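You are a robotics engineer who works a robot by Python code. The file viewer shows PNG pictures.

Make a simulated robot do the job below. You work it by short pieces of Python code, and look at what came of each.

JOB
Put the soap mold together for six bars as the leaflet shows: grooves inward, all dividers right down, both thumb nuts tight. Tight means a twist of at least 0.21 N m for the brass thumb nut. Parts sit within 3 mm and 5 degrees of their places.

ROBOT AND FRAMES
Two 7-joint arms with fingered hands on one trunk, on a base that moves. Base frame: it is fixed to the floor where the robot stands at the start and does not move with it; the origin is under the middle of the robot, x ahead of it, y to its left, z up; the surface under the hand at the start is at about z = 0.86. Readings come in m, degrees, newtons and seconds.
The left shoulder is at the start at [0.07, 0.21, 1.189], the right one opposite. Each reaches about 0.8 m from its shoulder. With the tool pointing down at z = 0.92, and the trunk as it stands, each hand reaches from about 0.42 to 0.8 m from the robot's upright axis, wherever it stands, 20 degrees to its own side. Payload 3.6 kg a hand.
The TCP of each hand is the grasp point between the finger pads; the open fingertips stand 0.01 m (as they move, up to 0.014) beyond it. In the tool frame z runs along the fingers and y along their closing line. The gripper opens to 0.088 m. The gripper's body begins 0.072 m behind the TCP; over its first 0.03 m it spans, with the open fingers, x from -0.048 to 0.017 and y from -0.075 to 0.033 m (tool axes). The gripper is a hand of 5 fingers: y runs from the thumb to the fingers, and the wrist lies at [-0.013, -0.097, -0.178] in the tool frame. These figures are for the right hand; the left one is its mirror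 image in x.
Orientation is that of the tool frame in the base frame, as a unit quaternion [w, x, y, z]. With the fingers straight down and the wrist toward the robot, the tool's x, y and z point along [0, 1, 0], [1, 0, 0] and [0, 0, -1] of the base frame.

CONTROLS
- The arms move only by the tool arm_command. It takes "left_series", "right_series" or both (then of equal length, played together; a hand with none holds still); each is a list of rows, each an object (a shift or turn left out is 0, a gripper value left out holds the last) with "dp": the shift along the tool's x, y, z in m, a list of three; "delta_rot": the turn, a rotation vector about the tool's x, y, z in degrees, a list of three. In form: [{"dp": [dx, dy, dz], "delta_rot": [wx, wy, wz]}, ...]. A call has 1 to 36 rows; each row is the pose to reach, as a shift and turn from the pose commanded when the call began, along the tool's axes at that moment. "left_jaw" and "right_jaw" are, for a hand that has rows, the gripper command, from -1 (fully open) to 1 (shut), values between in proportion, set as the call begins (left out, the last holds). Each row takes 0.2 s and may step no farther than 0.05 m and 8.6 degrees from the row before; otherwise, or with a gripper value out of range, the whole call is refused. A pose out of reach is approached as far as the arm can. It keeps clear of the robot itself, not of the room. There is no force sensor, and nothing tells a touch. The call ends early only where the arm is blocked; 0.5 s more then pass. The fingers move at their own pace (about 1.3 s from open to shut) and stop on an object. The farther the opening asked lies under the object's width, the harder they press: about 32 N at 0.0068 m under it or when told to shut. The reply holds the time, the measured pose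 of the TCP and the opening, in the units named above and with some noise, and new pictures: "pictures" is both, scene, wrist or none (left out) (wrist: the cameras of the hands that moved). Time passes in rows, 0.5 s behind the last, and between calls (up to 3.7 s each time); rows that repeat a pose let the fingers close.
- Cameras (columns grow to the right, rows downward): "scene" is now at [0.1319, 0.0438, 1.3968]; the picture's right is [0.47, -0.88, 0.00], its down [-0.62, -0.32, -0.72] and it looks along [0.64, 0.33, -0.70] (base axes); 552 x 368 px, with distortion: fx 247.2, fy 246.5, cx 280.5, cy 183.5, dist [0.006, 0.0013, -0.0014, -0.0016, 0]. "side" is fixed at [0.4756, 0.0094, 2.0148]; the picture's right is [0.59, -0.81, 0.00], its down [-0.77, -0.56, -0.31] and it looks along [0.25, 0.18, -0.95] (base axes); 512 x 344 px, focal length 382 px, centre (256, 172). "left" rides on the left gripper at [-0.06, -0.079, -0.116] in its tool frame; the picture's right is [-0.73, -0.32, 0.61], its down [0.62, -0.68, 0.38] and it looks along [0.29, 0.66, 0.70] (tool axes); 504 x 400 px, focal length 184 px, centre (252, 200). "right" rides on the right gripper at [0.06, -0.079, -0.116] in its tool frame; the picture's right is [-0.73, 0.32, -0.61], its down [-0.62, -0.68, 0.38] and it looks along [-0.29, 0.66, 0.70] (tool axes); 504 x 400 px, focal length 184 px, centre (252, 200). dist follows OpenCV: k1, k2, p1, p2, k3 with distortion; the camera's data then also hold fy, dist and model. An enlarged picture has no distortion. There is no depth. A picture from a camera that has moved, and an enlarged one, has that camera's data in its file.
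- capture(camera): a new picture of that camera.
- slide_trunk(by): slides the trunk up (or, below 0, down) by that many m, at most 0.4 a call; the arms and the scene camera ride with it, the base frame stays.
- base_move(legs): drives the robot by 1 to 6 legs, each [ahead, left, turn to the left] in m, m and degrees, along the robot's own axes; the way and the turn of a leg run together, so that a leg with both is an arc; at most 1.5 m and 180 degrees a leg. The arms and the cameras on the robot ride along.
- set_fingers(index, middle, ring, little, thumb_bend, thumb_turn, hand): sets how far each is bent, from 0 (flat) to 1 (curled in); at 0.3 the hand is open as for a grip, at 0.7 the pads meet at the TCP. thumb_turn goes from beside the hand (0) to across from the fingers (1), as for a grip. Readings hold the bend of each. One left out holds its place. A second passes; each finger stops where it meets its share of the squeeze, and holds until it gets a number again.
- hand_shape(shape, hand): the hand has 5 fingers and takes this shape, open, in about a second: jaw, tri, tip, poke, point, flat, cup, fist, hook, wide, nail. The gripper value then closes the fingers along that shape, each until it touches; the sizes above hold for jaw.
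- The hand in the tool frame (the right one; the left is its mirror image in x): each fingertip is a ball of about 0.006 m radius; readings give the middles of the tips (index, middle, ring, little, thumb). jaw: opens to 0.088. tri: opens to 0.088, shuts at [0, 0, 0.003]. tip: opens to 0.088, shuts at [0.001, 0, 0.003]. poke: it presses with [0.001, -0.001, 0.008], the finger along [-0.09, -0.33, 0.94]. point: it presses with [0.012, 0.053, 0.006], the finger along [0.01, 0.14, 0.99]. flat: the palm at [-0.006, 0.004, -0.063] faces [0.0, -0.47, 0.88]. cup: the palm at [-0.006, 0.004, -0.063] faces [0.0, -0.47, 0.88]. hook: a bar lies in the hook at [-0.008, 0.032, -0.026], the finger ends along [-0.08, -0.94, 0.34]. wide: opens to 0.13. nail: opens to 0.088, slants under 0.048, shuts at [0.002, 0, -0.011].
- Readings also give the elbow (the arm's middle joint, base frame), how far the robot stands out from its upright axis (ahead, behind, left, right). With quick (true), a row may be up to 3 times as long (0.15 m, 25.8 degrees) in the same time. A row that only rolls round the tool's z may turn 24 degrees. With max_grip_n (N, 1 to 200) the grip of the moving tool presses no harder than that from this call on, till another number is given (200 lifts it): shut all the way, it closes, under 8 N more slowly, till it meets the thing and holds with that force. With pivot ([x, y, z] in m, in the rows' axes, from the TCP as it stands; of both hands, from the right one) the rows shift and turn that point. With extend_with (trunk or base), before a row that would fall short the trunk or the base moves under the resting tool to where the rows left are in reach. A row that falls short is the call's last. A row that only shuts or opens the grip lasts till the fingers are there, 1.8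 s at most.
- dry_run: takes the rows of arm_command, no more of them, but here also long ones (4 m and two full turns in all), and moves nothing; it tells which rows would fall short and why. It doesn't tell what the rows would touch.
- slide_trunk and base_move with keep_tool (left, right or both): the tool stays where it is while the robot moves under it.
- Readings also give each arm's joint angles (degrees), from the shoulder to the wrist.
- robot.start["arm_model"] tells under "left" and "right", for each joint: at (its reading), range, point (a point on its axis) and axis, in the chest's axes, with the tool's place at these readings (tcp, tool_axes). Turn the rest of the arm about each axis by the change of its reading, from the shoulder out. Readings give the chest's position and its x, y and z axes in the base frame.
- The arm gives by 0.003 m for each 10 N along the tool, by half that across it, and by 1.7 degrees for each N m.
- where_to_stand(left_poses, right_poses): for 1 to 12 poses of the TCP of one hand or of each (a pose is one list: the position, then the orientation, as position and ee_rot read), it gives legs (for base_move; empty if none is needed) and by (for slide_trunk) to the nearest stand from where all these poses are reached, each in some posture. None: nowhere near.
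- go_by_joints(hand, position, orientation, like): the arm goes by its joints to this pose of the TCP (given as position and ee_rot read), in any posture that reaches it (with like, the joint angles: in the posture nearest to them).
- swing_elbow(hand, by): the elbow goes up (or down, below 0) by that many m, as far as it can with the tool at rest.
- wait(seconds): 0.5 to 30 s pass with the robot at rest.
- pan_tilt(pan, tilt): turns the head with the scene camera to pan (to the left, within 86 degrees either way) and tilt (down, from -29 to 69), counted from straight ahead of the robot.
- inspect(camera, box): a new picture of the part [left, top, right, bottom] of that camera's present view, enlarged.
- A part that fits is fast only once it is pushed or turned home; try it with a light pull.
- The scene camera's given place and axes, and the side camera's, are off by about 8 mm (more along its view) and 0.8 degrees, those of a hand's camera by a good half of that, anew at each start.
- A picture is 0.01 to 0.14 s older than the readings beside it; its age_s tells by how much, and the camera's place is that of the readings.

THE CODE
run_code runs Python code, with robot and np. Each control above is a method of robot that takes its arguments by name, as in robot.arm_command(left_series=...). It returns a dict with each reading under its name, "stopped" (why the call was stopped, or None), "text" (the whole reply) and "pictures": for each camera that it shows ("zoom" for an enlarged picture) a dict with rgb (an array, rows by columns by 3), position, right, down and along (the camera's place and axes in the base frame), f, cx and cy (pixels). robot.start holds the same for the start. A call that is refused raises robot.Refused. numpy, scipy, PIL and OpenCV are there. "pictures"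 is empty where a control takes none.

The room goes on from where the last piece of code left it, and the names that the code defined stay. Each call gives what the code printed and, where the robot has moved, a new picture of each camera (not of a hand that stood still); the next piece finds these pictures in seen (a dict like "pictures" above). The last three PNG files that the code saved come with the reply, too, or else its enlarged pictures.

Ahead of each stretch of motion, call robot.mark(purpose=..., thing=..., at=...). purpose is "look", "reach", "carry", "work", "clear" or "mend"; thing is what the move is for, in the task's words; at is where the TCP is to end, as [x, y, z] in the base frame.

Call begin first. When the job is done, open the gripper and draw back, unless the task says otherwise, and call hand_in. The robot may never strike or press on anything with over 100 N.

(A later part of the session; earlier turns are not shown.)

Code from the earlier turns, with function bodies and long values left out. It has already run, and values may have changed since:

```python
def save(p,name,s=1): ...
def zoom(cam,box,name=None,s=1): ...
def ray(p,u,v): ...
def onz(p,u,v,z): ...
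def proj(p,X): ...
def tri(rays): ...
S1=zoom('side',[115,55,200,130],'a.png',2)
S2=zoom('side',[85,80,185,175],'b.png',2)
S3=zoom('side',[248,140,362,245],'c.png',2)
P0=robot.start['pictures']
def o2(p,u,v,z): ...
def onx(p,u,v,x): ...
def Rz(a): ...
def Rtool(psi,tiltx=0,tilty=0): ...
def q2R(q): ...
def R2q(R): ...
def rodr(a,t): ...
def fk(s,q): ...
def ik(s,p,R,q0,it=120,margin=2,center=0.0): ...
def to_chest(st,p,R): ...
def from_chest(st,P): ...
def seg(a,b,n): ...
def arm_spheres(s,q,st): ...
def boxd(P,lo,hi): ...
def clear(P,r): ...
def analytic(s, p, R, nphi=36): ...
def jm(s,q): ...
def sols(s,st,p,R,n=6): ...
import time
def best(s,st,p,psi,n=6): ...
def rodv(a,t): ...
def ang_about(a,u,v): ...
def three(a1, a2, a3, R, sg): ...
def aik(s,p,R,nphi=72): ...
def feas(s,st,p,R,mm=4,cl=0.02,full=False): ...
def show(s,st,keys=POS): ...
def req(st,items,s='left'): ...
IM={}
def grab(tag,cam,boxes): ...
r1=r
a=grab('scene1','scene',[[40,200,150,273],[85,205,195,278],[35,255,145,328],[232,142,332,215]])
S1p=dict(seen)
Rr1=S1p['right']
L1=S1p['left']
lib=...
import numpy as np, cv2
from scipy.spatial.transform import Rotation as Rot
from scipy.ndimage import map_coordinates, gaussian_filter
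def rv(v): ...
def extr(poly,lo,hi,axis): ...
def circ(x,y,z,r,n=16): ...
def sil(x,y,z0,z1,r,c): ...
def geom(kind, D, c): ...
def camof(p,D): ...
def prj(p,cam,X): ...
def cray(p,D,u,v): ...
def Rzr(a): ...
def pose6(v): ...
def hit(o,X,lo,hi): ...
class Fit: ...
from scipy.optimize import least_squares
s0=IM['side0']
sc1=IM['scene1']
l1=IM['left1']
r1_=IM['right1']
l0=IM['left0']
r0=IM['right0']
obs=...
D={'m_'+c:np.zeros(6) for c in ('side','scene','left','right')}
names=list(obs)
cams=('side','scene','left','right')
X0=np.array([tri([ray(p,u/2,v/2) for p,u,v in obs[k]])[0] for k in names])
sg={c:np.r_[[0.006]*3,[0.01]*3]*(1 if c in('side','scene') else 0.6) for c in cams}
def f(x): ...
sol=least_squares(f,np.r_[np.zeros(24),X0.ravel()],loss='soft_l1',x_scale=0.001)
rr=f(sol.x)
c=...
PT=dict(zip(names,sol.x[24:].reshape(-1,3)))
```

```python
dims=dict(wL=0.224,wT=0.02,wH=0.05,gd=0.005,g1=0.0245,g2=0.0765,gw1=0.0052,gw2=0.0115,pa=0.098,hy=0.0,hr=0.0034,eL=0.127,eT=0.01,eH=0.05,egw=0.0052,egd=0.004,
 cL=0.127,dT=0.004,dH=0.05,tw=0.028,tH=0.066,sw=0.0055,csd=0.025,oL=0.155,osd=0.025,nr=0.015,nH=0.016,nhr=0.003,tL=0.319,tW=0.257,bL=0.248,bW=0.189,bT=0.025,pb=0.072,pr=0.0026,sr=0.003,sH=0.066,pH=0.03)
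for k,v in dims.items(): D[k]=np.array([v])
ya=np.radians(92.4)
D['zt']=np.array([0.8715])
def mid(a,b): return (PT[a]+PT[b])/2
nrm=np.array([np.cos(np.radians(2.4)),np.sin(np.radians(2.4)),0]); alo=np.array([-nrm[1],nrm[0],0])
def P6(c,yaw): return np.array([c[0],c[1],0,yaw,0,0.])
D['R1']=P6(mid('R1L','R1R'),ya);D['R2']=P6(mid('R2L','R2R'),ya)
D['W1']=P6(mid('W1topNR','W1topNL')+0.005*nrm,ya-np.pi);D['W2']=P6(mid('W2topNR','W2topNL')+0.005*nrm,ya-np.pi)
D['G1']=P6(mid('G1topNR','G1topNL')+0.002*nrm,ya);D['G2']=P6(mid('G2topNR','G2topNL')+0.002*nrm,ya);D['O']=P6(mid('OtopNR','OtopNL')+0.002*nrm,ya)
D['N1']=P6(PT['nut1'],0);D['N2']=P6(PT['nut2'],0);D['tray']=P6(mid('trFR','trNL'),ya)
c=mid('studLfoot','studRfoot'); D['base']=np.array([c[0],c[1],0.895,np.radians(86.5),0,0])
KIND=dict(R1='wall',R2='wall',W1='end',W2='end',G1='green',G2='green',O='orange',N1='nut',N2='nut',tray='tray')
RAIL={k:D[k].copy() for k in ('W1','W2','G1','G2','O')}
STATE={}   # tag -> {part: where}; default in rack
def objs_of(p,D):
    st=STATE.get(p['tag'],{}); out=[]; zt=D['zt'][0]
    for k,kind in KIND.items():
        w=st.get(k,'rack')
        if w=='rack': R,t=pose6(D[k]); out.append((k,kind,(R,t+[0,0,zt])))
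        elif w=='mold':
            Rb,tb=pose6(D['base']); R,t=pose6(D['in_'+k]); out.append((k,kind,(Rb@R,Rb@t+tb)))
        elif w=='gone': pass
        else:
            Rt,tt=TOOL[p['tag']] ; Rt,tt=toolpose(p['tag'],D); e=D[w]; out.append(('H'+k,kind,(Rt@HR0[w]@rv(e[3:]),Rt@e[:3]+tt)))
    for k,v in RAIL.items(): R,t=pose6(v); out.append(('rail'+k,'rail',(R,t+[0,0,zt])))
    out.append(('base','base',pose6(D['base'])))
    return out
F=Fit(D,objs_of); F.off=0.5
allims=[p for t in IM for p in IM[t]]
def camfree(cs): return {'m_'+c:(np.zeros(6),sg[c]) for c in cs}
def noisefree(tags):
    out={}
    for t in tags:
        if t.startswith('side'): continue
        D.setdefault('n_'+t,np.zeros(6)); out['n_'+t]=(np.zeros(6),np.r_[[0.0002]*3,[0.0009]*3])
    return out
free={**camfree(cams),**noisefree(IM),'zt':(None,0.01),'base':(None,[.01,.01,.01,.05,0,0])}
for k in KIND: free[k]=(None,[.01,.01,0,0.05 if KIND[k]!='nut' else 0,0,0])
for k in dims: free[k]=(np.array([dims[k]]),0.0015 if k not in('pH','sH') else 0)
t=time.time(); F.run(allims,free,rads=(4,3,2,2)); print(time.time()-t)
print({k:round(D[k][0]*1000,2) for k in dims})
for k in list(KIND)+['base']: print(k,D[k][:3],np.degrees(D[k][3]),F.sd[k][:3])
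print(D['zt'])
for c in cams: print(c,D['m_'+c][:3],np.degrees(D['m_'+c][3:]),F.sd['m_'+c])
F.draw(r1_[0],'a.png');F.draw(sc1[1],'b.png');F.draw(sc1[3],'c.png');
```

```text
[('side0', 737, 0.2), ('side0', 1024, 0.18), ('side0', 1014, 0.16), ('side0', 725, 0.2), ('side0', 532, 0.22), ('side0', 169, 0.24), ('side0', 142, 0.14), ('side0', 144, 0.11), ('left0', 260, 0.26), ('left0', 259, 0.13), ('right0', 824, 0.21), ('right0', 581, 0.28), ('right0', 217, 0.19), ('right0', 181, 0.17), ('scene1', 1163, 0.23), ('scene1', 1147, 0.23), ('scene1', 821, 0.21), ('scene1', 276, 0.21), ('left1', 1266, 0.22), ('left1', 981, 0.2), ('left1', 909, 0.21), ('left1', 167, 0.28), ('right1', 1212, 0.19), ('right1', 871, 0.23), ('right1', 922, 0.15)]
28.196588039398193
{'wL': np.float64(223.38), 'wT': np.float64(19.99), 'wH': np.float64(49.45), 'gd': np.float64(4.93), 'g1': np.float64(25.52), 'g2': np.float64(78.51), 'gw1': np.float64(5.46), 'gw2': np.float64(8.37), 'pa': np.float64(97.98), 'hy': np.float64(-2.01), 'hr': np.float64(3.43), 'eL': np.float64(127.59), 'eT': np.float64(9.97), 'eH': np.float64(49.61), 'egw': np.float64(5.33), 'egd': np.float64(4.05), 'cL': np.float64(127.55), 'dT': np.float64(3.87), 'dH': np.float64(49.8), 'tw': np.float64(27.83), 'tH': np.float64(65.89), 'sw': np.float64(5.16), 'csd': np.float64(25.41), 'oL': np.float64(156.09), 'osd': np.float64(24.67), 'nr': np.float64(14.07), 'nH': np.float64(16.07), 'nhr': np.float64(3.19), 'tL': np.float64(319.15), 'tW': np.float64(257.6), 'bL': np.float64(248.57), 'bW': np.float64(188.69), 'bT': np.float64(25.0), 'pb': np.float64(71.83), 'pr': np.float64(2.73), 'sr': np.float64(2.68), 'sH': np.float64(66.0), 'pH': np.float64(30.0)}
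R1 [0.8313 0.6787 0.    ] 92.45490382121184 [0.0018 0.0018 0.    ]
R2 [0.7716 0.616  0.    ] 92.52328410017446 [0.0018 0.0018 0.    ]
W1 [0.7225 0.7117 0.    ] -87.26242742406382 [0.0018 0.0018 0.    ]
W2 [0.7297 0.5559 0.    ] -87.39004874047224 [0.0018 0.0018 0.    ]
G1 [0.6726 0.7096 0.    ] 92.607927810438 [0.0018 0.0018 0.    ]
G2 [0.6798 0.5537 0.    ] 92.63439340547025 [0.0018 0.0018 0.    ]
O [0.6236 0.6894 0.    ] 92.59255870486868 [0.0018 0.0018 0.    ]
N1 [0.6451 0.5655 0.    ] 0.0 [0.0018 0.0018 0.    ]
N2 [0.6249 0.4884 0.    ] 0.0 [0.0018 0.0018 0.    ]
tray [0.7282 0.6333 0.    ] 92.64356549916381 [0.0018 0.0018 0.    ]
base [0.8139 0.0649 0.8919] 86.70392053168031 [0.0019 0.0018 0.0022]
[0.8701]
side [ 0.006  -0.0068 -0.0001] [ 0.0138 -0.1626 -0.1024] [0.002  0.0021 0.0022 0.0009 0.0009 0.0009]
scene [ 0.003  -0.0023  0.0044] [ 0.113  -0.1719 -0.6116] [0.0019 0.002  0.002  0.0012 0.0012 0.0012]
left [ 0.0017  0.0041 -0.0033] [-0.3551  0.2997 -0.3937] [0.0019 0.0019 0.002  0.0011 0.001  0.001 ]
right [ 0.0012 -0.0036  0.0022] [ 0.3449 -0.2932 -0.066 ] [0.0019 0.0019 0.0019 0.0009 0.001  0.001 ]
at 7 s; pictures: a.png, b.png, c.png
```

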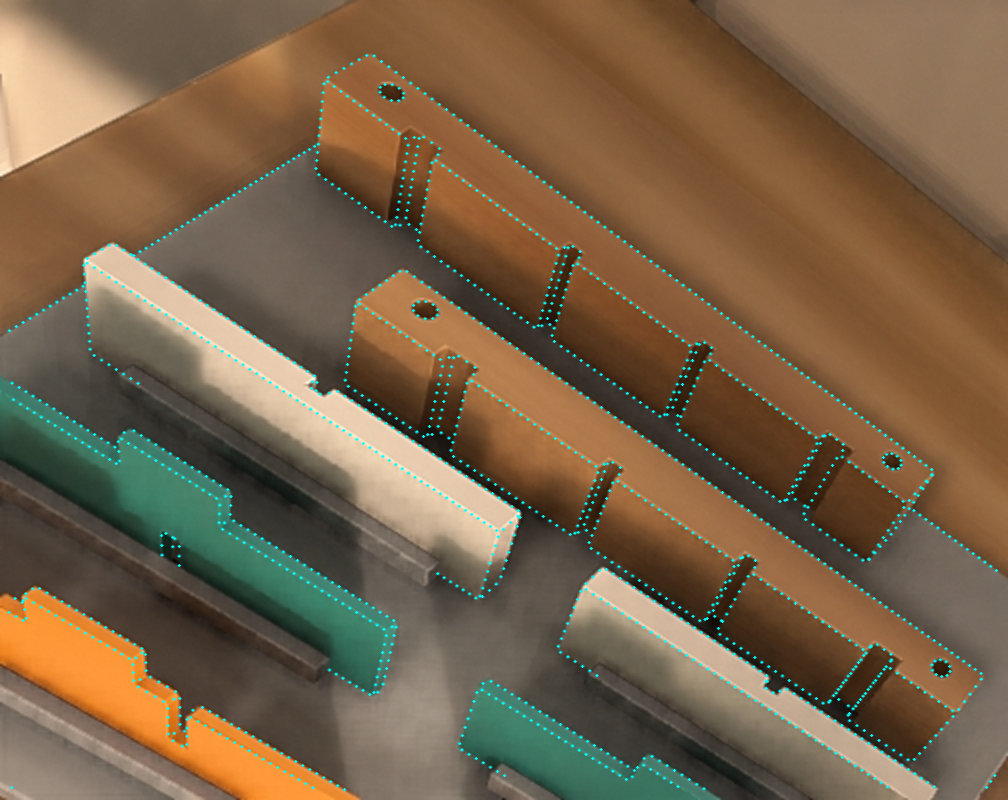

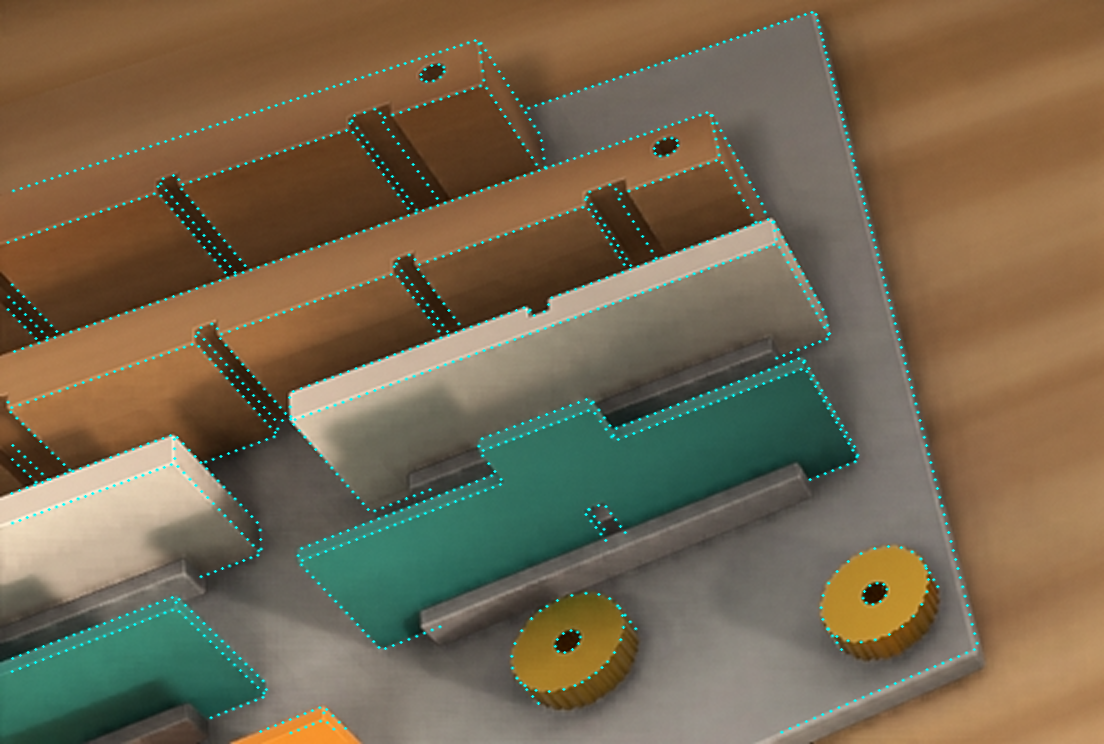

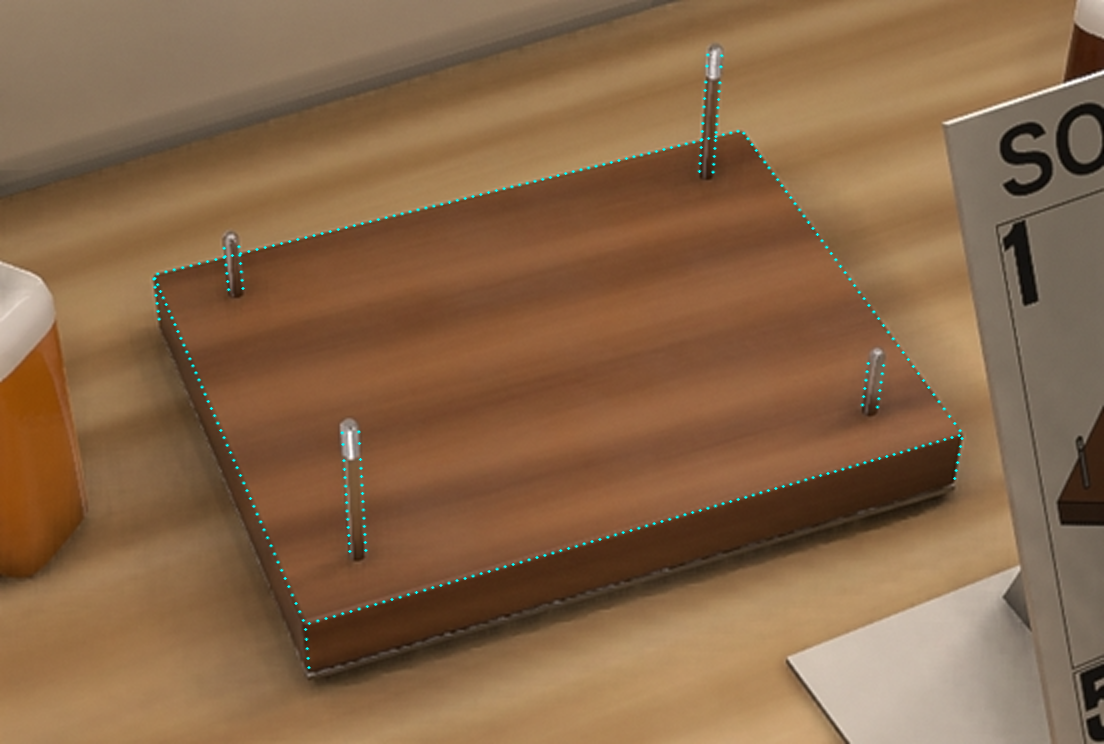

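```python
D['g2'][0]=0.080;D['gw2'][0]=0.0114
POS=dict(R1=(0.831,0.679,0.91),R2=(0.772,0.616,0.91),W1=(0.7225,0.712,0.91),W2=(0.73,0.556,0.91),G1=(0.673,0.71,0.925),G2=(0.68,0.554,0.925),O=(0.624,0.689,0.925),n1=(0.645,0.5655,0.88),n2=(0.625,0.488,0.88),
 M1=(0.884,0.061,0.93),M2=(0.744,0.069,0.93),M3=(0.8185,0.145,0.93),M4=(0.809,-0.015,0.93),N1=(0.748,0.167,0.955),N2=(0.88,-0.037,0.955))
def branches(st,k,a,dz=0):
    S=feas('left',st,np.array(POS[k])+[0,0,dz],Rtool(a),mm=2,full=True); out=[]
    for sgn in (-1,1):
        T=[x for x in S if np.sign(x[0][5])==sgn]
        if T: out.append('%s m%d E%s'%(np.round(T[0][0]).astype(int),T[0][1],np.round(T[0][3],2)))
    print(' ',k,a,' | '.join(out))
for st in [(0.18,0.30,-90,1.33),(0.17,0.28,-80,1.33),(0.18,0.44,-90,1.33)]:
    print(st)
    for k,a in [('R1',2.5),('R2',2.5),('W1',2.5),('W2',-177.5),('G1',2.5),('G2',2.5),('O',2.5),('n1',-45),('n2',-45),('M1',-3.3),('M2',-183.3),('M3',-93),('M4',-93),('N2',0),('N2',-90),('N1',0),('N1',-120)]: branches(st,k,a)
```

```text
(0.18, 0.3, -90, 1.33)
  R1 2.5 
  R2 2.5 [ 104  121  122   62  -60  -56 -115] m25 E[0.64 0.4  1.27] | [104 121 122  62 120  56  65] m25 E[0.64 0.4  1.27]
  W1 2.5 [ -54   34 -131   28  -21  -67  -89] m12 E[0.54 0.46 1.19] | [ -54   13  130   28 -113   59  114] m12 E[0.48 0.48 1.17]
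  W2 -177.5 
  G1 2.5 [-50   1 128  49  67 -64 -59] m16 E[0.42 0.48 1.15] | [ -50    1  128   49 -113   64  121] m16 E[0.42 0.48 1.15]
  G2 2.5 [  91  113  134   95  -50  -69 -138] m11 E[0.66 0.37 1.31] | [ 91 113 134  95 130  69  42] m11 E[0.66 0.37 1.31]
  O 2.5 [-43  -9 131  65  66 -68 -55] m12 E[0.36 0.46 1.12] | [ -43   -9  131   65 -114   68  125] m12 E[0.36 0.46 1.12]
  n1 -45 [-55 -11  92  67  98 -68 -88] m10 E[0.36 0.48 1.16] | [-55 -11  92  67 -82  68  92] m10 E[0.36 0.48 1.16]
  n2 -45 [-37 -19 108  90  77 -76 -77] m3 E[0.31 0.42 1.1 ] | [ 97 121 136  90 102  75   7] m6 E[0.64 0.4  1.29]
  M1 -3.3 [-10  99 -53  84  44 -33 126] m45 E[0.7  0.21 1.35] | [ -10   99  -53   84 -136   33  -54] m28 E[0.7  0.21 1.35]
  M2 -183.3 [   8   89  -58   65  145  -73 -144] m8 E[0.69 0.21 1.3 ] | [  8  89 -58  65 -35  73  36] m8 E[0.69 0.21 1.3 ]
  M3 -93 [  27  103 -111   79 -129  -40 -142] m30 E[0.69 0.26 1.36] | [  13  102 -101   79   57   43   36] m38 E[0.69 0.25 1.36]
  M4 -93 [-34  55  34  73  92 -50 -49] m31 E[0.65 0.3  1.18] | [ 30  94 -87  73   9  23  80] m52 E[0.7  0.23 1.33]
  N2 0 [ 75  19 114  75 -70 -32 -15] m32 E[ 0.51 -0.04  1.24] | [  79   86 -119   75 -126   52  -75] m28 E[0.69 0.19 1.31]
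  N2 -90 [-20  75   2  49 128 -45 -66] m36 E[0.69 0.23 1.25] | [ 46  86 -95  49  -5  37  95] m43 E[0.69 0.2  1.3 ]
  N1 0 [ 70  12 126 124 -20 -60 -69] m20 E[ 0.47 -0.04  1.21] | [ 62   7 122 124 160  63 120] m4 E[ 0.45 -0.03  1.18]
  N1 -120 [  89  128 -128   90  140  -48 -101] m18 E[0.64 0.4  1.31] | [  25  110 -107   90   31   45   28] m36 E[0.69 0.27 1.4 ]
(0.17, 0.28, -80, 1.33)
  R1 2.5 
  R2 2.5 [ 107  108  120   67  -59  -55 -118] m25 E[0.65 0.41 1.28] | [107 108 120  67 121  55  62] m25 E[0.65 0.41 1.28]
  W1 2.5 [ 116  127   99   41  -61  -61 -106] m19 E[0.58 0.47 1.23] | [116 127  99  41 119  61  74] m19 E[0.58 0.47 1.23]
  W2 -177.5 [111 110 143  38   0  78 -29] m2 E[0.65 0.4  1.27]
  G1 2.5 [  99  128  129   57  -71  -61 -120] m18 E[0.58 0.49 1.28] | [ 99 128 129  57 109  61  60] m18 E[0.58 0.49 1.28]
  G2 2.5 [-30  -9 112  99  49 -68 -28] m12 E[0.34 0.41 1.07] | [ -30   -9  112   99 -131   68  152] m12 E[0.34 0.41 1.07]
  O 2.5 [-46  -7 115  71  71 -63 -50] m16 E[0.34 0.48 1.13] | [ -46   -7  115   71 -109   63  130] m16 E[0.34 0.48 1.13]
  n1 -45 [-54  -4  87  72  95 -67 -85] m11 E[0.35 0.5  1.15] | [-54  -4  87  72 -85  67  95] m11 E[0.35 0.5  1.15]
  n2 -45 [-55 -14  79  93  90 -59 -72] m9 E[0.3  0.48 1.15] | [-55 -14  79  93 -90  59 108] m9 E[0.3  0.48 1.15]
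  M1 -3.3 [ 40  88 -83  82  43 -45 106] m35 E[0.69 0.28 1.3 ] | [  40   88  -83   82 -137   45  -74] m27 E[0.69 0.28 1.3 ]
  M2 -183.3 [  83   77 -133   62  147  -74 -144] m7 E[0.69 0.21 1.3 ] | [  83   77 -133   62  -33   74   36] m7 E[0.69 0.21 1.3 ]
  M3 -93 [ -30  103  -53   78 -128  -40 -141] m31 E[0.69 0.26 1.36] | [ 15  99 -86  78  31  33  51] m47 E[0.69 0.31 1.35]
  M4 -93 [-15  75  -9  71 117 -35 -54] m46 E[0.68 0.29 1.24] | [ 25  85 -65  71 -33  26 110] m55 E[0.69 0.27 1.29]
  N2 0 [ 77  10 114  71 -78 -29 -10] m32 E[ 0.52 -0.02  1.25] | [  77   75 -113   71 -127   54  -78] m27 E[0.69 0.2  1.3 ]
  N2 -90 [ 25  72 -41  45 124 -47 -65] m34 E[0.68 0.23 1.24] | [  64   75 -106   45  -18   39  102] m40 E[0.69 0.21 1.28]
  N1 0 [ 75   3 124 123 -21 -55 -73] m21 E[ 0.48 -0.03  1.24] | [ 60  -5 114 123 158  62 127] m6 E[ 0.43 -0.01  1.17]
  N1 -120 [  89  116 -128   90  140  -46 -100] m19 E[0.65 0.41 1.32] | [ 22 106 -91  90  12  40  44] m40 E[0.68 0.32 1.38]
(0.18, 0.44, -90, 1.33)
  R1 2.5 [ 107  107  118   69  -54  -51 -113] m28 E[0.67 0.48 1.28] | [107 107 118  69 126  51  67] m28 E[0.67 0.48 1.28]
  R2 2.5 [ 113   96  113   94  -40  -60 -127] m20 E[0.69 0.42 1.3 ] | [113  96 113  94 140  60  53] m20 E[0.69 0.42 1.3 ]
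  W1 2.5 [  98  114  128   83  -52  -63 -130] m18 E[0.66 0.51 1.29] | [ 98 114 128  83 128  63  50] m18 E[0.66 0.51 1.29]
  W2 -177.5 [ 103   93  134   67 -152  -67  147] m12 E[0.69 0.4  1.3 ] | [103  93 134  67  28  67 -33] m13 E[0.69 0.4  1.3 ]
  G1 2.5 [  89  117  136   93  -53  -68 -138] m10 E[0.65 0.53 1.31] | [ 89 117 136  93 127  68  42] m10 E[0.65 0.53 1.31]
  G2 2.5 [ -9 -16 121 119  31 -75 -22] m6 E[0.33 0.43 1.03] | [  -9  -16  121  119 -149   75  158] m6 E[0.33 0.43 1.03]
  O 2.5 [  91  117  133  102  -50  -75 -146] m5 E[0.65 0.53 1.31] | [ 91 117 133 102 130  75  34] m5 E[0.65 0.53 1.31]
  n1 -45 [-62 -18  70  99  91 -45 -62] m4 E[0.32 0.63 1.18] | [ 95 111 141  99 109  73   3] m5 E[0.67 0.5  1.3 ]
  n2 -45 [-61 -21  62 113  73 -40 -44] m2 E[0.3  0.62 1.17] | [ 98 102 143 113 121  75  -6] m4 E[0.69 0.45 1.3 ]
  M1 -3.3 [ 62  18 103  62 -69 -38   1] m41 E[0.51 0.13 1.19] | [  67   77 -109   62 -122   46  -80] m34 E[0.68 0.29 1.28]
  M2 -183.3 
  M3 -93 [-36  54  37  72  93 -51 -53] m29 E[0.65 0.45 1.18] | [ 26  95 -86  72  17  25  72] m51 E[0.7  0.37 1.33]
  M4 -93 [ 26  69 -44  47 119 -38 -53] m42 E[0.67 0.3  1.23] | [ 36  72 -62  47 -49  35 123] m45 E[0.67 0.29 1.24]
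  N2 0 [  67   56 -101   29   69  -52   83] m27 E[0.63 0.19 1.25] | [  69   55 -107   29 -106   51  -97] m27 E[0.63 0.19 1.25]
  N2 -90 
  N1 0 [ 82   1 123 112 -36 -35 -53] m23 E[0.42 0.07 1.27] | [ -39  115  -28  112 -139   49  -23] m25 E[0.67 0.28 1.41]
  N1 -120 [ -31  109  -48   85 -138  -41 -143] m25 E[0.69 0.32 1.39] | [ 29 102 -87  85   3  34  63] m45 E[0.69 0.39 1.36]
at 7 s; pictures: none, as the robot has not moved
```

```python
robot.mark(purpose='reach',thing='long wall',at=[0.831,0.679,0.91])
r=robot.base_move(legs=[[0,0,-69.6],[0.098,0.063,0]]); print(r['stopped'])
r=robot.pan_tilt(pan=62,tilt=46); print(r['text'])
```

```text
None
time_s: 14.4
left_position: [0.6414, 0.0815, 1.2578]
left_ee_rot: [-0.001, 0.989, 0.148, 0.0]
left_opening: 0.0876
left_shape: jaw
left_bend: [0.3, 0.3, 0.3, 0.3, 0.3, 0.97]
left_fingertips: [[-0.0055, 0.0494, 0.0022], [0.0084, 0.0504, 0.0034], [0.0228, 0.0499, -0.0004], [0.036, 0.0481, -0.0163], [-0.001, -0.0497, 0.0003]]
left_joint angles: [29.8, 131.2, -29.8, 130.3, 107.9, -37.9, 22.7]
left_elbow: [0.5824, 0.4606, 1.5081]
right_position: [0.3448, -0.1077, 1.3267]
right_ee_rot: [-0.001, 0.989, 0.146, -0.001]
right_opening: 0.0875
right_shape: jaw
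right_bend: [0.3, 0.3, 0.3, 0.3, 0.3, 0.97]
right_fingertips: [[0.0047, 0.0495, 0.0024], [-0.0093, 0.0498, 0.003], [-0.0229, 0.05, 0.0004], [-0.0362, 0.0484, -0.0162], [0.0003, -0.0495, 0.0013]]
right_joint angles: [128.7, 11.9, -99.1, 99.7, 90.2, -81.1, 87.8]
right_elbow: [0.0084, -0.0456, 1.5153]
trunk travel left (down, up): [-0.864, 0.076]
robot x, y, heading: [0.1503, 0.326, -73.1]
stands out: [0.535, 0.267, 0.525, 0.298]
chest position: [0.1559, 0.3249, 1.3277]
chest axes: [[0.2925, -0.9563, -0.0017], [0.9563, 0.2925, -0.0014], [0.0019, -0.0012, 1.0]]
head pan, tilt: [61.9, 46.1]
at 14 s; pictures: scene, right, left, side
```

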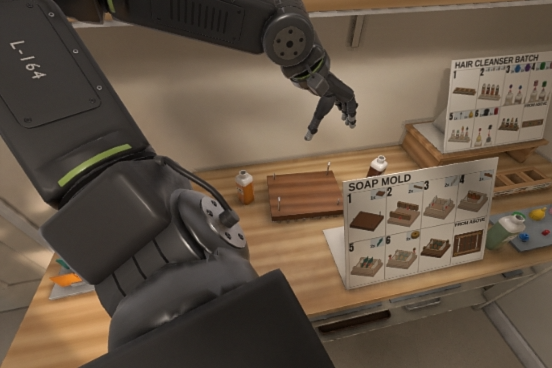

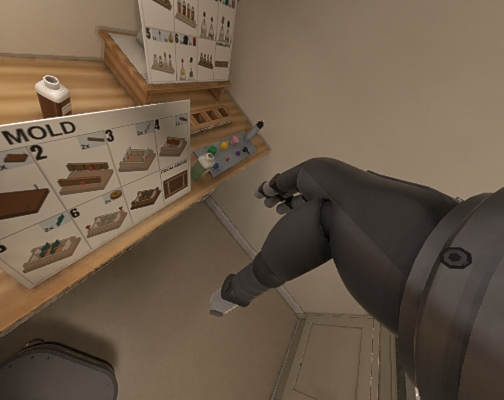

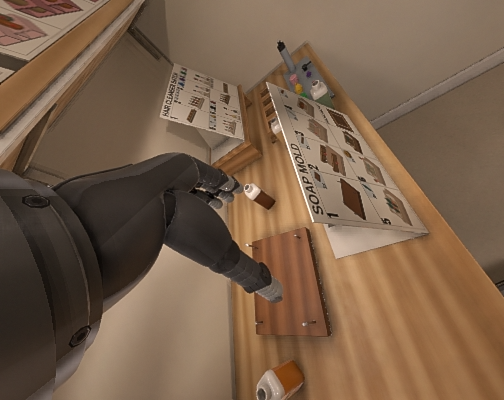

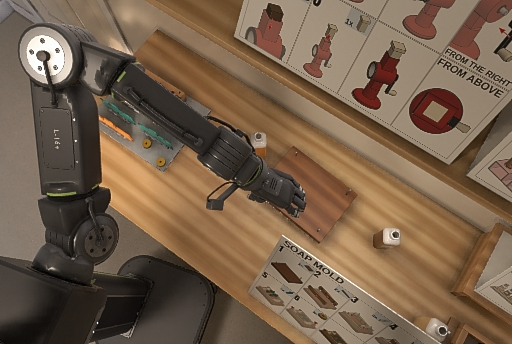

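```python
grab('left2','left',[[235,215,335,294],[240,275,345,358]]); grab('scene2','scene',[[260,155,352,224]])
from scipy.interpolate import PchipInterpolator
from scipy.spatial.transform import RotationSpline, Slerp
LAST=r; TOOL={}; HR0={}
def stand(r=None):
    r=r or LAST; a=r['chest axes'][0]; c=r['chest position']; return (c[0],c[1],float(np.degrees(np.arctan2(a[1],a[0]))),c[2])
# nominal camera mount of the left hand, from readings
def mount(r,p):
    R=q2R(r['left_ee_rot']); Rc=np.stack([p['right'],p['down'],p['along']],1); return R.T@Rc,R.T@(p['position']-r['left_position'])
MS=[mount(robot.start,P0['left']),mount(r1,S1p['left']),mount(r,IM['left2'][0])]
for m in MS: print(m[0].T.ravel(),m[1])
def meas(r=None):
    r=r or LAST; return np.array(r['left_position']),q2R(r['left_ee_rot'])
def yawof(R): return float(np.degrees(np.arctan2(R[1,1],R[0,1])))
def mkpath(p0,R0,wps,v=0.04,w=7.5,ease=True):
    # wps: list of (p,R); smooth path through them, rows no longer than v and w
    P=np.array([p0]+[np.array(a[0],float) for a in wps]); Rs=Rot.from_matrix([R0]+[a[1] for a in wps])
    d=np.maximum(np.maximum(np.linalg.norm(np.diff(P,axis=0),axis=1)/v,np.degrees((Rs[1:]*Rs[:-1].inv()).magnitude())/w),1e-3); s=np.r_[0,np.cumsum(d)]
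    u=np.linspace(0,s[-1],600); u[-1]=s[-1]
    Pp=PchipInterpolator(s,P)(u) if len(P)>2 else P[0]+np.outer(u/s[-1],P[1]-P[0]); Rr_=Slerp(s,Rs)(u)
    c=np.r_[0,np.cumsum(np.maximum(np.linalg.norm(np.diff(Pp,axis=0),axis=1)/v,np.degrees((Rr_[1:]*Rr_[:-1].inv()).magnitude())/w))]
    n=max(1,int(np.ceil(c[-1])))
    if ease and n>=3: n+=1; st=np.r_[0.5,np.ones(n-2),0.5]
    else: st=np.ones(n)
    t=np.cumsum(st)/st.sum()*c[-1]; uu=np.clip(np.interp(t,c,u),0,s[-1]) if c[-1]>0 else np.array([s[-1]])
    Pq=PchipInterpolator(s,P)(uu) if len(P)>2 else P[0]+np.outer(uu/s[-1],P[1]-P[0])
    return list(zip(Pq,Slerp(s,Rs)(uu).as_matrix()))
def torows(p0,R0,path): return [dict(dp=[float(x) for x in R0.T@(p-p0)],delta_rot=[float(x) for x in Rot.from_matrix(R0.T@R).as_rotvec(degrees=True)]) for p,R in path]
CMD=list(meas())
def dry(wps,**k):
    path=mkpath(*CMD,wps,**k); print(len(path),'rows'); d=robot.dry_run(left_series=torows(*CMD,path)); print(d['text']); return d
d=dry([((0.74,0.40,1.15),Rtool(-30)),((0.831,0.679,1.02),Rtool(2.5)),((0.831,0.679,0.91),Rtool(2.5))])
print(d.keys())
st=stand(); print(st)
for k,a in [('R1',2.5),('R2',2.5),('M1',-3.3)]: branches(st,k,a); branches(st,k,a,0.1)
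```

```text
[-0.7257 -0.3226  0.6077  0.6239 -0.6807  0.384   0.2897  0.6579  0.6953] [-0.0585 -0.077  -0.1158]
[-0.7258 -0.3235  0.607   0.6235 -0.6819  0.3823  0.2902  0.6561  0.6967] [-0.0581 -0.0796 -0.1166]
[-0.7267 -0.323   0.6063  0.6235 -0.6805  0.3848  0.2884  0.6577  0.6959] [-0.0599 -0.0787 -0.118 ]
21 rows
left hand would fall short: row 7, 8, 9, 10, 11, 12, 13, 14, 15, 16, 17, 18, 19, 20, 21 (row 7: joint 2, 6 at its end (1 is at the shoulder); short by 0.018 m and 2.0 degrees; another posture of the arm reaches the last pose; with extend_with the robot looks for a place from which the rows are in reach)
left fingertips at the last pose, as now bent (base frame): [[0.878, 0.676, 0.908], [0.878, 0.69, 0.907], [0.877, 0.704, 0.91], [0.875, 0.717, 0.926], [0.778, 0.677, 0.91]]
dict_keys(['stopped', 'text', 'left hand would fall short', 'left fingertips at the last pose, as now bent (base frame)', 'pictures'])
(0.1559, 0.3249, -72.99289098018042, 1.3277)
  R1 2.5 [ 125  103  105   50  -69  -46 -103] m34 E[0.63 0.48 1.27] | [125 103 105  50 111  46  77] m34 E[0.63 0.48 1.27]
  R1 2.5 [-50  26 100  67  58 -64 -20] m15 E[0.47 0.56 1.16] | [ -47   27  103   67 -125   66  158] m14 E[0.47 0.56 1.16]
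  R2 2.5 [-41  10  89  82  50 -55 -15] m25 E[0.4  0.53 1.1 ] | [ -28   11  102   82 -139   65  154] m16 E[0.42 0.48 1.07]
  R2 2.5 [ -16  105 -119   95  -60  -57 -122] m23 E[0.67 0.41 1.39] | [ -16  105 -119   95  120   57   58] m23 E[0.67 0.41 1.39]
  M1 -3.3 [  69   71 -107   69   50  -48   97] m32 E[0.68 0.29 1.28] | [  69   71 -107   69 -130   48  -83] m32 E[0.68 0.29 1.28]
  M1 -3.3 [ 92   7 116  81 -78 -30 -29] m29 E[0.52 0.05 1.33] | [ 98  10 123  81  96  24 149] m23 E[0.54 0.06 1.35]
at 14 s; pictures: scene, side, 067_zoom.png, 068_zoom.png, 069_zoom.png
```

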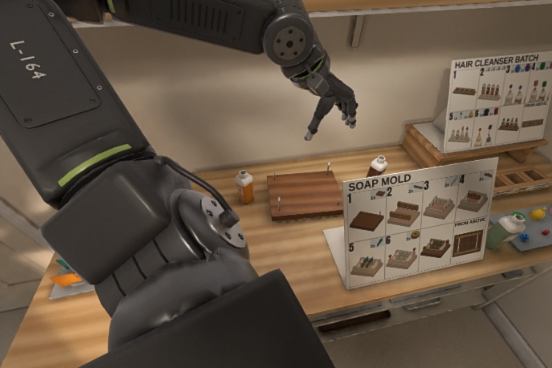

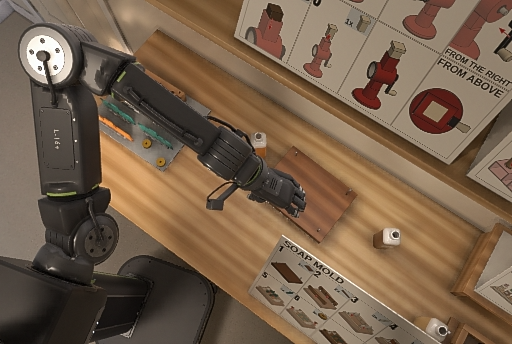

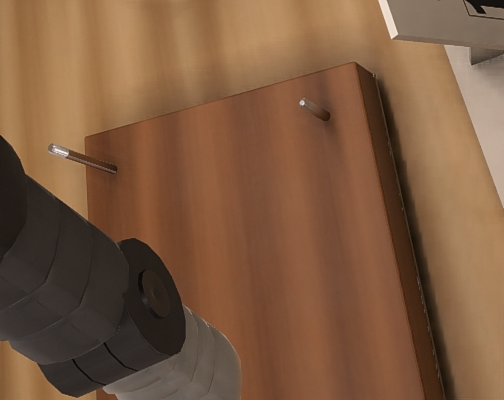

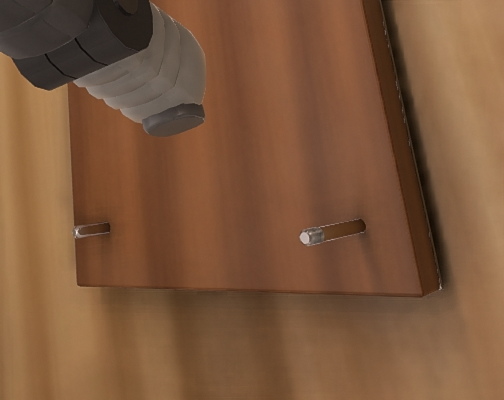

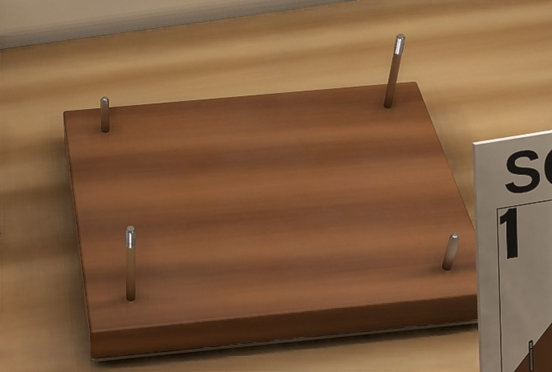

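```python
def drys(wps,start=None):
    p0,R0=CMD; rows=torows(p0,R0,[(np.array(p,float),R) for p,R in wps])
    try: d=robot.dry_run(left_series=rows); print('  ',d['text'].split('\n')[0][:330])
    except robot.Refused as e: print('  refused',e)
up=((0.831,0.679,1.0),Rtool(2.5)); dn=((0.831,0.679,0.91),Rtool(2.5))
back=[up,((0.86,0.40,1.08),Rtool(0)),((0.884,0.061,1.06),Rtool(-3.3)),((0.884,0.061,0.93),Rtool(-3.3))]
for name,w in dict(a=[((0.8,0.25,1.12),Rtool(-60)),((0.85,0.5,1.06),Rtool(-30))],
  b=[((0.8,0.25,1.1),Rtool(-73)),((0.83,0.6,1.02),Rtool(-60))],
  c=[((0.84,0.2,1.1),Rtool(-20)),((0.88,0.45,1.04),Rtool(0))],
  d=[((0.72,0.25,1.08),Rtool(-73)),((0.72,0.5,1.0),Rtool(-73)),((0.83,0.68,1.0),Rtool(-40))]).items():
    print(name); drys(w+[up,dn]+back)
print(robot.dry_run(left_series=torows(*CMD,[(np.array(up[0]),up[1])]))['text'])
```

```text
a
   left hand would fall short: row 7, 8 (row 7: joint 2, 5 at its end (1 is at the shoulder); short by 0.123 m and 2.0 degrees; another posture of the arm reaches the last pose; with extend_with the robot looks for a place from which the rows are in reach)
b
   left hand would fall short: row 7, 8 (row 7: joint 2, 5 at its end (1 is at the shoulder); short by 0.124 m and 2.0 degrees; another posture of the arm reaches the last pose; with extend_with the robot looks for a place from which the rows are in reach)
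c
   left hand would fall short: row 8 (row 8: joint 1 at its end (1 is at the shoulder); short by 0.043 m and 0.0 degrees; another posture of the arm reaches the last pose; with extend_with the robot looks for a place from which the rows are in reach)
d
   left hand would fall short: row 8, 9 (row 8: joint 2, 5 at its end (1 is at the shoulder); short by 0.124 m and 2.0 degrees; another posture of the arm reaches the last pose; with extend_with the robot looks for a place from which the rows are in reach)
left hand would fall short: row 1 (row 1: joint 2 at its end (1 is at the shoulder); short by 0.443 m and 50.0 degrees; another posture of the arm reaches the last pose; with extend_with the robot looks for a place from which the rows are in reach)
left fingertips at the last pose, as now bent (base frame): [[0.878, 0.676, 0.998], [0.878, 0.69, 0.997], [0.877, 0.704, 1.0], [0.875, 0.717, 1.016], [0.778, 0.677, 1.0]]
at 14 s; pictures: scene, side
```

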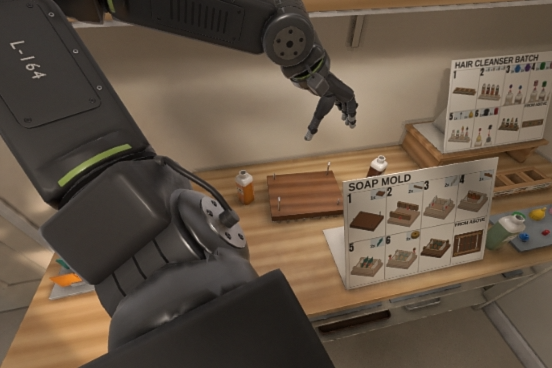

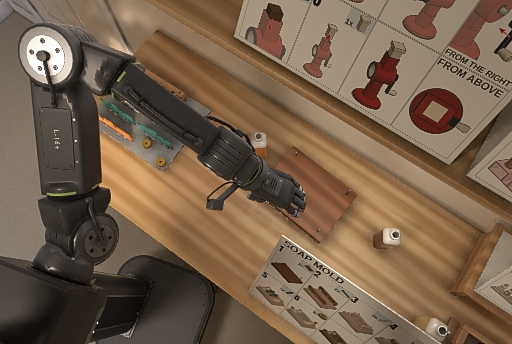

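```python
def jpath(q0,q1,st,n=12):
    for t in np.linspace(0,1,n):
        q=np.array(q0)*(1-t)+np.array(q1)*t; p,R,pts,_=fk('left',q)
        print(np.round(from_chest(st,p),3),'z-axis',np.round(Rz(st[2])@R[:,2],2),'elbow',np.round(from_chest(st,pts[3]),2),clear(*arm_spheres('left',q,st)))
S=feas('left',st,np.array([0.82,0.67,1.0]),Rtool(2.5),mm=2,full=True)
for x in sorted([x for x in S if x[0][5]<0 and x[0][1]<90],key=lambda x:x[0][1]): print(np.round(x[0]),np.round(x[3],2))
jpath(LAST['left_joint angles'],[-50,26,100,67,58,-64,-20],st)
```

```text
[-59.  22.  89.  71.  67. -55. -13.] [0.44 0.59 1.19]
[-56.  22.  92.  71.  64. -57. -15.] [0.45 0.58 1.18]
[-62.  23.  86.  71.  71. -52. -12.] [0.44 0.59 1.2 ]
[-53.  23.  95.  71.  61. -60. -16.] [0.45 0.57 1.17]
[-50.  23.  98.  71.  58. -63. -18.] [0.45 0.56 1.16]
[-47.  23. 101.  71.  55. -65. -20.] [0.46 0.56 1.15]
[-44.  24. 103.  71.  51. -68. -22.] [0.46 0.55 1.14]
[-41.  25. 106.  71.  48. -70. -24.] [0.47 0.54 1.13]
[-38.  26. 109.  71.  45. -72. -26.] [0.48 0.53 1.13]
[-35.  27. 112.  71.  42. -74. -28.] [0.48 0.52 1.12]
[-32.  28. 115.  71.  38. -76. -31.] [0.49 0.51 1.11]
[-29.  29. 118.  71.  35. -78. -33.] [0.5  0.5  1.11]
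[  85.   88.  125.   71.  -59.  -62. -102.] [0.66 0.43 1.31]
[0.638 0.083 1.261] z-axis [ 0. -0. -1.] elbow [0.58 0.46 1.51] (np.float64(0.1334833686394835), 'shelf')
[0.637 0.03  1.274] z-axis [ 0.06 -0.07 -1.  ] elbow [0.62 0.43 1.48] (np.float64(0.13052334945238592), 'shelf')
[ 0.641 -0.013  1.29 ] z-axis [ 0.07 -0.18 -0.98] elbow [0.65 0.41 1.44] (np.float64(0.10253119138636674), 'shelf')
[ 0.66  -0.042  1.305] z-axis [ 0.07 -0.29 -0.96] elbow [0.67 0.39 1.4 ] (np.float64(0.08356100571337549), 'shelf')
[ 0.699 -0.053  1.313] z-axis [ 0.07 -0.38 -0.92] elbow [0.68 0.38 1.35] (np.float64(0.06394560236197844), 'shelf')
[ 0.758 -0.038  1.306] z-axis [ 0.07 -0.45 -0.89] elbow [0.67 0.39 1.3 ] (np.float64(0.014416850717662438), 'shelf')
[0.828 0.005 1.277] z-axis [ 0.1  -0.47 -0.88] elbow [0.66 0.4  1.26] (np.float64(-0.024513604345605705), 'shelf')
[0.896 0.084 1.225] z-axis [ 0.13 -0.44 -0.89] elbow [0.64 0.43 1.22] (np.float64(0.006614925337134744), 'shelf')
[0.943 0.199 1.159] z-axis [ 0.15 -0.37 -0.92] elbow [0.61 0.46 1.19] (np.float64(0.05289352907985271), 'wall')
[0.954 0.345 1.09 ] z-axis [ 0.14 -0.26 -0.96] elbow [0.57 0.49 1.16] (np.float64(0.0472092819937329), 'wall')
[0.918 0.511 1.036] z-axis [ 0.09 -0.13 -0.99] elbow [0.52 0.53 1.16] (np.float64(0.0854864243921383), 'wall')
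[0.83  0.677 1.01 ] z-axis [-0.   -0.01 -1.  ] elbow [0.47 0.56 1.16] (np.float64(0.1700879904288615), 'wall')
at 14 s; pictures: none, as the robot has not moved
```

```python
def dryok(path):
    rows=torows(*CMD,[(np.array(p,float),R) for p,R in path])
    try: d=robot.dry_run(left_series=rows)
    except robot.Refused as e: return 'refused '+str(e)
    return d.get('left hand would fall short') or d['text'].split('\n')[0]
t=time.time(); res=[]
tail=[up,dn,up,((0.85,0.40,1.08),Rtool(0)),((0.884,0.061,1.05),Rtool(-3.3)),((0.884,0.061,0.93),Rtool(-3.3))]
for x1,y1,z1,a1 in [(0.8,0.1,1.1,-73),(0.8,0.1,1.1,-40),(0.85,0.1,1.08,-10),(0.8,0.1,1.06,-100),(0.86,0.15,1.1,-73),(0.78,0.2,1.1,-40),(0.88,0.2,1.1,-40)]:
    for x2,y2,z2,a2 in [(0.85,0.42,1.05,-40),(0.9,0.42,1.02,0),(0.8,0.45,1.0,-73)]:
        w=[((x1,y1,z1),Rtool(a1)),((x2,y2,z2),Rtool(a2))]
        print((x1,y1,z1,a1),(x2,y2,z2,a2),str(dryok(w+tail))[:110])
print(time.time()-t)
```

```text
(0.8, 0.1, 1.1, -73) (0.85, 0.42, 1.05, -40) row 7, 8 (row 7: joint 2, 5 at its end (1 is at the shoulder); short by 0.133 m and 1.0 degrees; another postu
(0.8, 0.1, 1.1, -73) (0.9, 0.42, 1.02, 0) row 8 (row 8: joint 1 at its end (1 is at the shoulder); short by 0.039 m and 0.0 degrees; another posture of 
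(0.8, 0.1, 1.1, -73) (0.8, 0.45, 1.0, -73) row 7, 8 (row 7: joint 2, 5 at its end (1 is at the shoulder); short by 0.133 m and 1.0 degrees; another postu
(0.8, 0.1, 1.1, -40) (0.85, 0.42, 1.05, -40) row 8 (row 8: joint 1 at its end (1 is at the shoulder); short by 0.042 m and 0.0 degrees; another posture of 
(0.8, 0.1, 1.1, -40) (0.9, 0.42, 1.02, 0) row 8 (row 8: joint 1 at its end (1 is at the shoulder); short by 0.041 m and 0.0 degrees; another posture of 
(0.8, 0.1, 1.1, -40) (0.8, 0.45, 1.0, -73) row 8 (row 8: joint 1 at its end (1 is at the shoulder); short by 0.039 m and 0.0 degrees; another posture of 
(0.85, 0.1, 1.08, -10) (0.85, 0.42, 1.05, -40) row 8 (row 8: joint 1 at its end (1 is at the shoulder); short by 0.038 m and 0.0 degrees; another posture of 
(0.85, 0.1, 1.08, -10) (0.9, 0.42, 1.02, 0) row 8 (row 8: joint 1 at its end (1 is at the shoulder); short by 0.038 m and 0.0 degrees; another posture of 
(0.85, 0.1, 1.08, -10) (0.8, 0.45, 1.0, -73) row 8 (row 8: joint 1 at its end (1 is at the shoulder); short by 0.043 m and 0.0 degrees; another posture of 
(0.8, 0.1, 1.06, -100) (0.85, 0.42, 1.05, -40) row 7, 8 (row 7: joint 2, 5 at its end (1 is at the shoulder); short by 0.133 m and 1.0 degrees; another postu
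(0.8, 0.1, 1.06, -100) (0.9, 0.42, 1.02, 0) row 8 (row 8: joint 1 at its end (1 is at the shoulder); short by 0.041 m and 0.0 degrees; another posture of 
(0.8, 0.1, 1.06, -100) (0.8, 0.45, 1.0, -73) row 7, 8 (row 7: joint 2, 5 at its end (1 is at the shoulder); short by 0.132 m and 1.0 degrees; another postu
(0.86, 0.15, 1.1, -73) (0.85, 0.42, 1.05, -40) row 7, 8 (row 7: joint 2, 5 at its end (1 is at the shoulder); short by 0.133 m and 1.0 degrees; another postu
(0.86, 0.15, 1.1, -73) (0.9, 0.42, 1.02, 0) row 8 (row 8: joint 1 at its end (1 is at the shoulder); short by 0.038 m and 0.0 degrees; another posture of 
(0.86, 0.15, 1.1, -73) (0.8, 0.45, 1.0, -73) row 7, 8 (row 7: joint 2, 5 at its end (1 is at the shoulder); short by 0.133 m and 1.0 degrees; another postu
(0.78, 0.2, 1.1, -40) (0.85, 0.42, 1.05, -40) row 8 (row 8: joint 1 at its end (1 is at the shoulder); short by 0.04 m and 0.0 degrees; another posture of t
(0.78, 0.2, 1.1, -40) (0.9, 0.42, 1.02, 0) row 8 (row 8: joint 1 at its end (1 is at the shoulder); short by 0.042 m and 0.0 degrees; another posture of 
(0.78, 0.2, 1.1, -40) (0.8, 0.45, 1.0, -73) row 8 (row 8: joint 1 at its end (1 is at the shoulder); short by 0.039 m and 0.0 degrees; another posture of 
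(0.88, 0.2, 1.1, -40) (0.85, 0.42, 1.05, -40) row 7, 8 (row 7: joint 2, 5 at its end (1 is at the shoulder); short by 0.133 m and 1.0 degrees; another postu
(0.88, 0.2, 1.1, -40) (0.9, 0.42, 1.02, 0) row 8 (row 8: joint 1 at its end (1 is at the shoulder); short by 0.042 m and 0.0 degrees; another posture of 
(0.88, 0.2, 1.1, -40) (0.8, 0.45, 1.0, -73) row 7, 8 (row 7: joint 2, 5 at its end (1 is at the shoulder); short by 0.133 m and 1.0 degrees; another postu
17.94291853904724
at 14 s; pictures: scene, side
```

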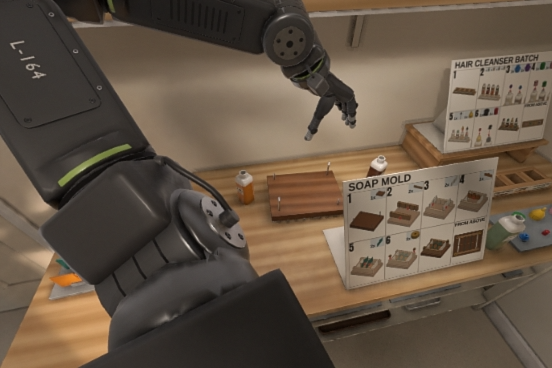

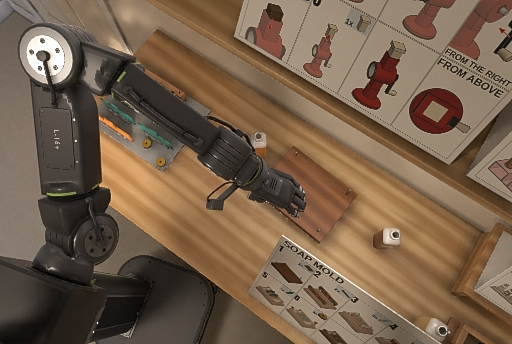

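```python
def jeval(q0,q1,st,n=13):
    cl=9; P=[]
    for t in np.linspace(0,1,n):
        q=np.array(q0)*(1-t)+np.array(q1)*t; S_,r_=arm_spheres('left',q,st); p=from_chest(st,fk('left',q)[0]); P.append(p)
        cl=min(cl,clear(np.vstack([S_,p]),np.r_[r_,0.06])[0])
    P=np.array(P); d=P[-1]-P[0]; tt=np.clip((P-P[0])@d/(d@d),0,1); dev=np.linalg.norm(P-P[0]-tt[:,None]*d,axis=1).max()
    return cl,dev,np.linalg.norm(np.diff(P,axis=0),axis=1).sum()
q0=LAST['left_joint angles']; out=[]
for p in [(0.7,0.3,1.12),(0.7,0.45,1.08),(0.75,0.45,1.06),(0.75,0.55,1.04),(0.68,0.55,1.06),(0.8,0.6,1.02),(0.78,0.35,1.1)]:
    for a in (-73,-50,-25,0):
        S=[x for x in feas('left',st,np.array(p),Rtool(a),mm=8,full=True) if x[0][5]<0 and x[0][1]<80]
        for x in S[::3]:
            out.append((*jeval(q0,x[0],st),p,a,x[0],x[1]))
out.sort(key=lambda o:-min(o[0],0.08)+0.3*o[1])
for o in out[:15]: print(np.round(o[:3],3),o[3],o[4],np.round(o[5]),round(o[6]))
```

```text
[0.017 0.152 0.868] (0.75, 0.55, 1.04) -25 [-55.  10.  93. 102.  73. -71. -26.] 10
[0.008 0.154 0.876] (0.75, 0.55, 1.04) 0 [-57.   7.  88. 112.  54. -67.   9.] 9
[0.014 0.195 0.969] (0.8, 0.6, 1.02) 0 [-52.  16.  91.  92.  56. -65.  -4.] 14
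[0.014 0.196 0.951] (0.8, 0.6, 1.02) -25 [-55.  20.  93.  81.  76. -69. -38.] 11
[-0.002  0.195  0.961] (0.8, 0.6, 1.02) 0 [-56.  16.  89.  92.  58. -62.  -2.] 10
[0.077 0.652 1.844] (0.68, 0.55, 1.06) 0 [ 154.   62.   67.  124.  -58.  -70. -138.] 11
[0.075 0.652 1.82 ] (0.75, 0.45, 1.06) 0 [ 113.   46.  103.  126.  -46.  -68. -117.] 13
[0.074 0.664 1.884] (0.7, 0.45, 1.08) -25 [ 151.   50.   78.  129.  -69.  -67. -150.] 14
[0.076 0.675 1.921] (0.7, 0.45, 1.08) -50 [ 159.   53.   73.  120.  -88.  -70. -159.] 11
[0.076 0.683 1.937] (0.75, 0.55, 1.04) 0 [ 147.   64.   78.  112.  -57.  -61. -129.] 20
[0.072 0.67  1.933] (0.7, 0.3, 1.12) -50 [ 147.   28.   98.  136.  -76.  -60. -151.] 8
[0.072 0.676 1.908] (0.75, 0.55, 1.04) 0 [ 129.   65.   89.  112.  -54.  -68. -123.] 13
[0.071 0.674 1.913] (0.75, 0.45, 1.06) -25 [ 134.   54.   91.  119.  -64.  -71. -139.] 10
[0.071 0.675 1.924] (0.75, 0.45, 1.06) 0 [ 138.   48.   94.  126.  -48.  -55. -131.] 18
[0.072 0.678 1.963] (0.7, 0.3, 1.12) -50 [ 152.   29.   98.  136.  -77.  -56. -152.] 8
at 14 s; pictures: none, as the robot has not moved
```

```python
def follow(q,path,st):
    for p,R in path:
        q,e=ik('left',*to_chest(st,p,R),q,it=30)
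    return q,e
tg=[]
for p,a in [((0.80,0.64,1.02),2.5),((0.78,0.6,1.03),-15),((0.82,0.67,1.0),2.5)]:
    S=sorted([x for x in feas('left',st,np.array(p),Rtool(a),mm=8,full=True) if x[0][5]<0 and x[0][0]<0 and x[0][1]<80],key=lambda x:-x[1]); tg.append((p,a,S[0][0])); print(p,a,np.round(S[0][0]))
for p,a in [((0.72,0.28,1.10),-50),((0.76,0.3,1.08),-73),((0.74,0.4,1.05),-73),((0.8,0.4,1.05),-40),((0.68,0.3,1.06),-73),((0.78,0.5,1.03),-60)]:
    q,e=follow(np.array(q0),mkpath(*CMD,[(p,Rtool(a))]),st); print(p,a,np.round(q),round(e,4),dryok([(p,Rtool(a))])[:60])
    for p2,a2,q2 in tg: print('    ',np.round(jeval(q,q2,st),3))
```

```text
(0.8, 0.64, 1.02) 2.5 [-52.  17.  96.  85.  57. -65.  -9.]
(0.78, 0.6, 1.03) -15 [-53.  15.  96.  91.  68. -70. -24.]
(0.82, 0.67, 1.0) 2.5 [-50.  23.  98.  71.  58. -63. -18.]
(0.72, 0.28, 1.1) -50 [ 48. 140. -92. 131.  64. -13.  41.] 0.0 every row is in reach
     [-0.003  0.34   1.152]
     [-0.024  0.335  1.089]
     [0.021 0.343 1.187]
(0.76, 0.3, 1.08) -73 [  72.  135. -101.  112.  122.  -33.  -45.] 0.0 every row is in reach
     [-0.029  0.36   1.158]
     [-0.033  0.364  1.114]
     [0.013 0.355 1.183]
(0.74, 0.4, 1.05) -73 [  74.  145. -111.  107.  138.  -36.  -73.] 0.0 every row is in reach
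     [-0.032  0.438  1.232]
     [-0.031  0.439  1.189]
     [-0.002  0.438  1.259]
(0.8, 0.4, 1.05) -40 [  69.  140. -110.  107.  108.  -17.  -15.] 0.0 every row is in reach
     [-0.025  0.456  1.247]
     [-0.04   0.461  1.207]
     [0.02  0.446 1.26 ]
(0.68, 0.3, 1.06) -73 [  67.  142. -107.  129.  110.  -21.  -35.] 0.0 every row is in reach
     [-0.017  0.366  1.19 ]
     [-0.029  0.361  1.134]
     [0.023 0.375 1.229]
(0.78, 0.5, 1.03) -60 [  72.  142. -120.   88.  161.  -38.  -91.] 0.0 every row is in reach
     [-0.049  0.511  1.278]
     [-0.051  0.521  1.248]
     [-0.001  0.503  1.289]
at 14 s; pictures: scene, side
```

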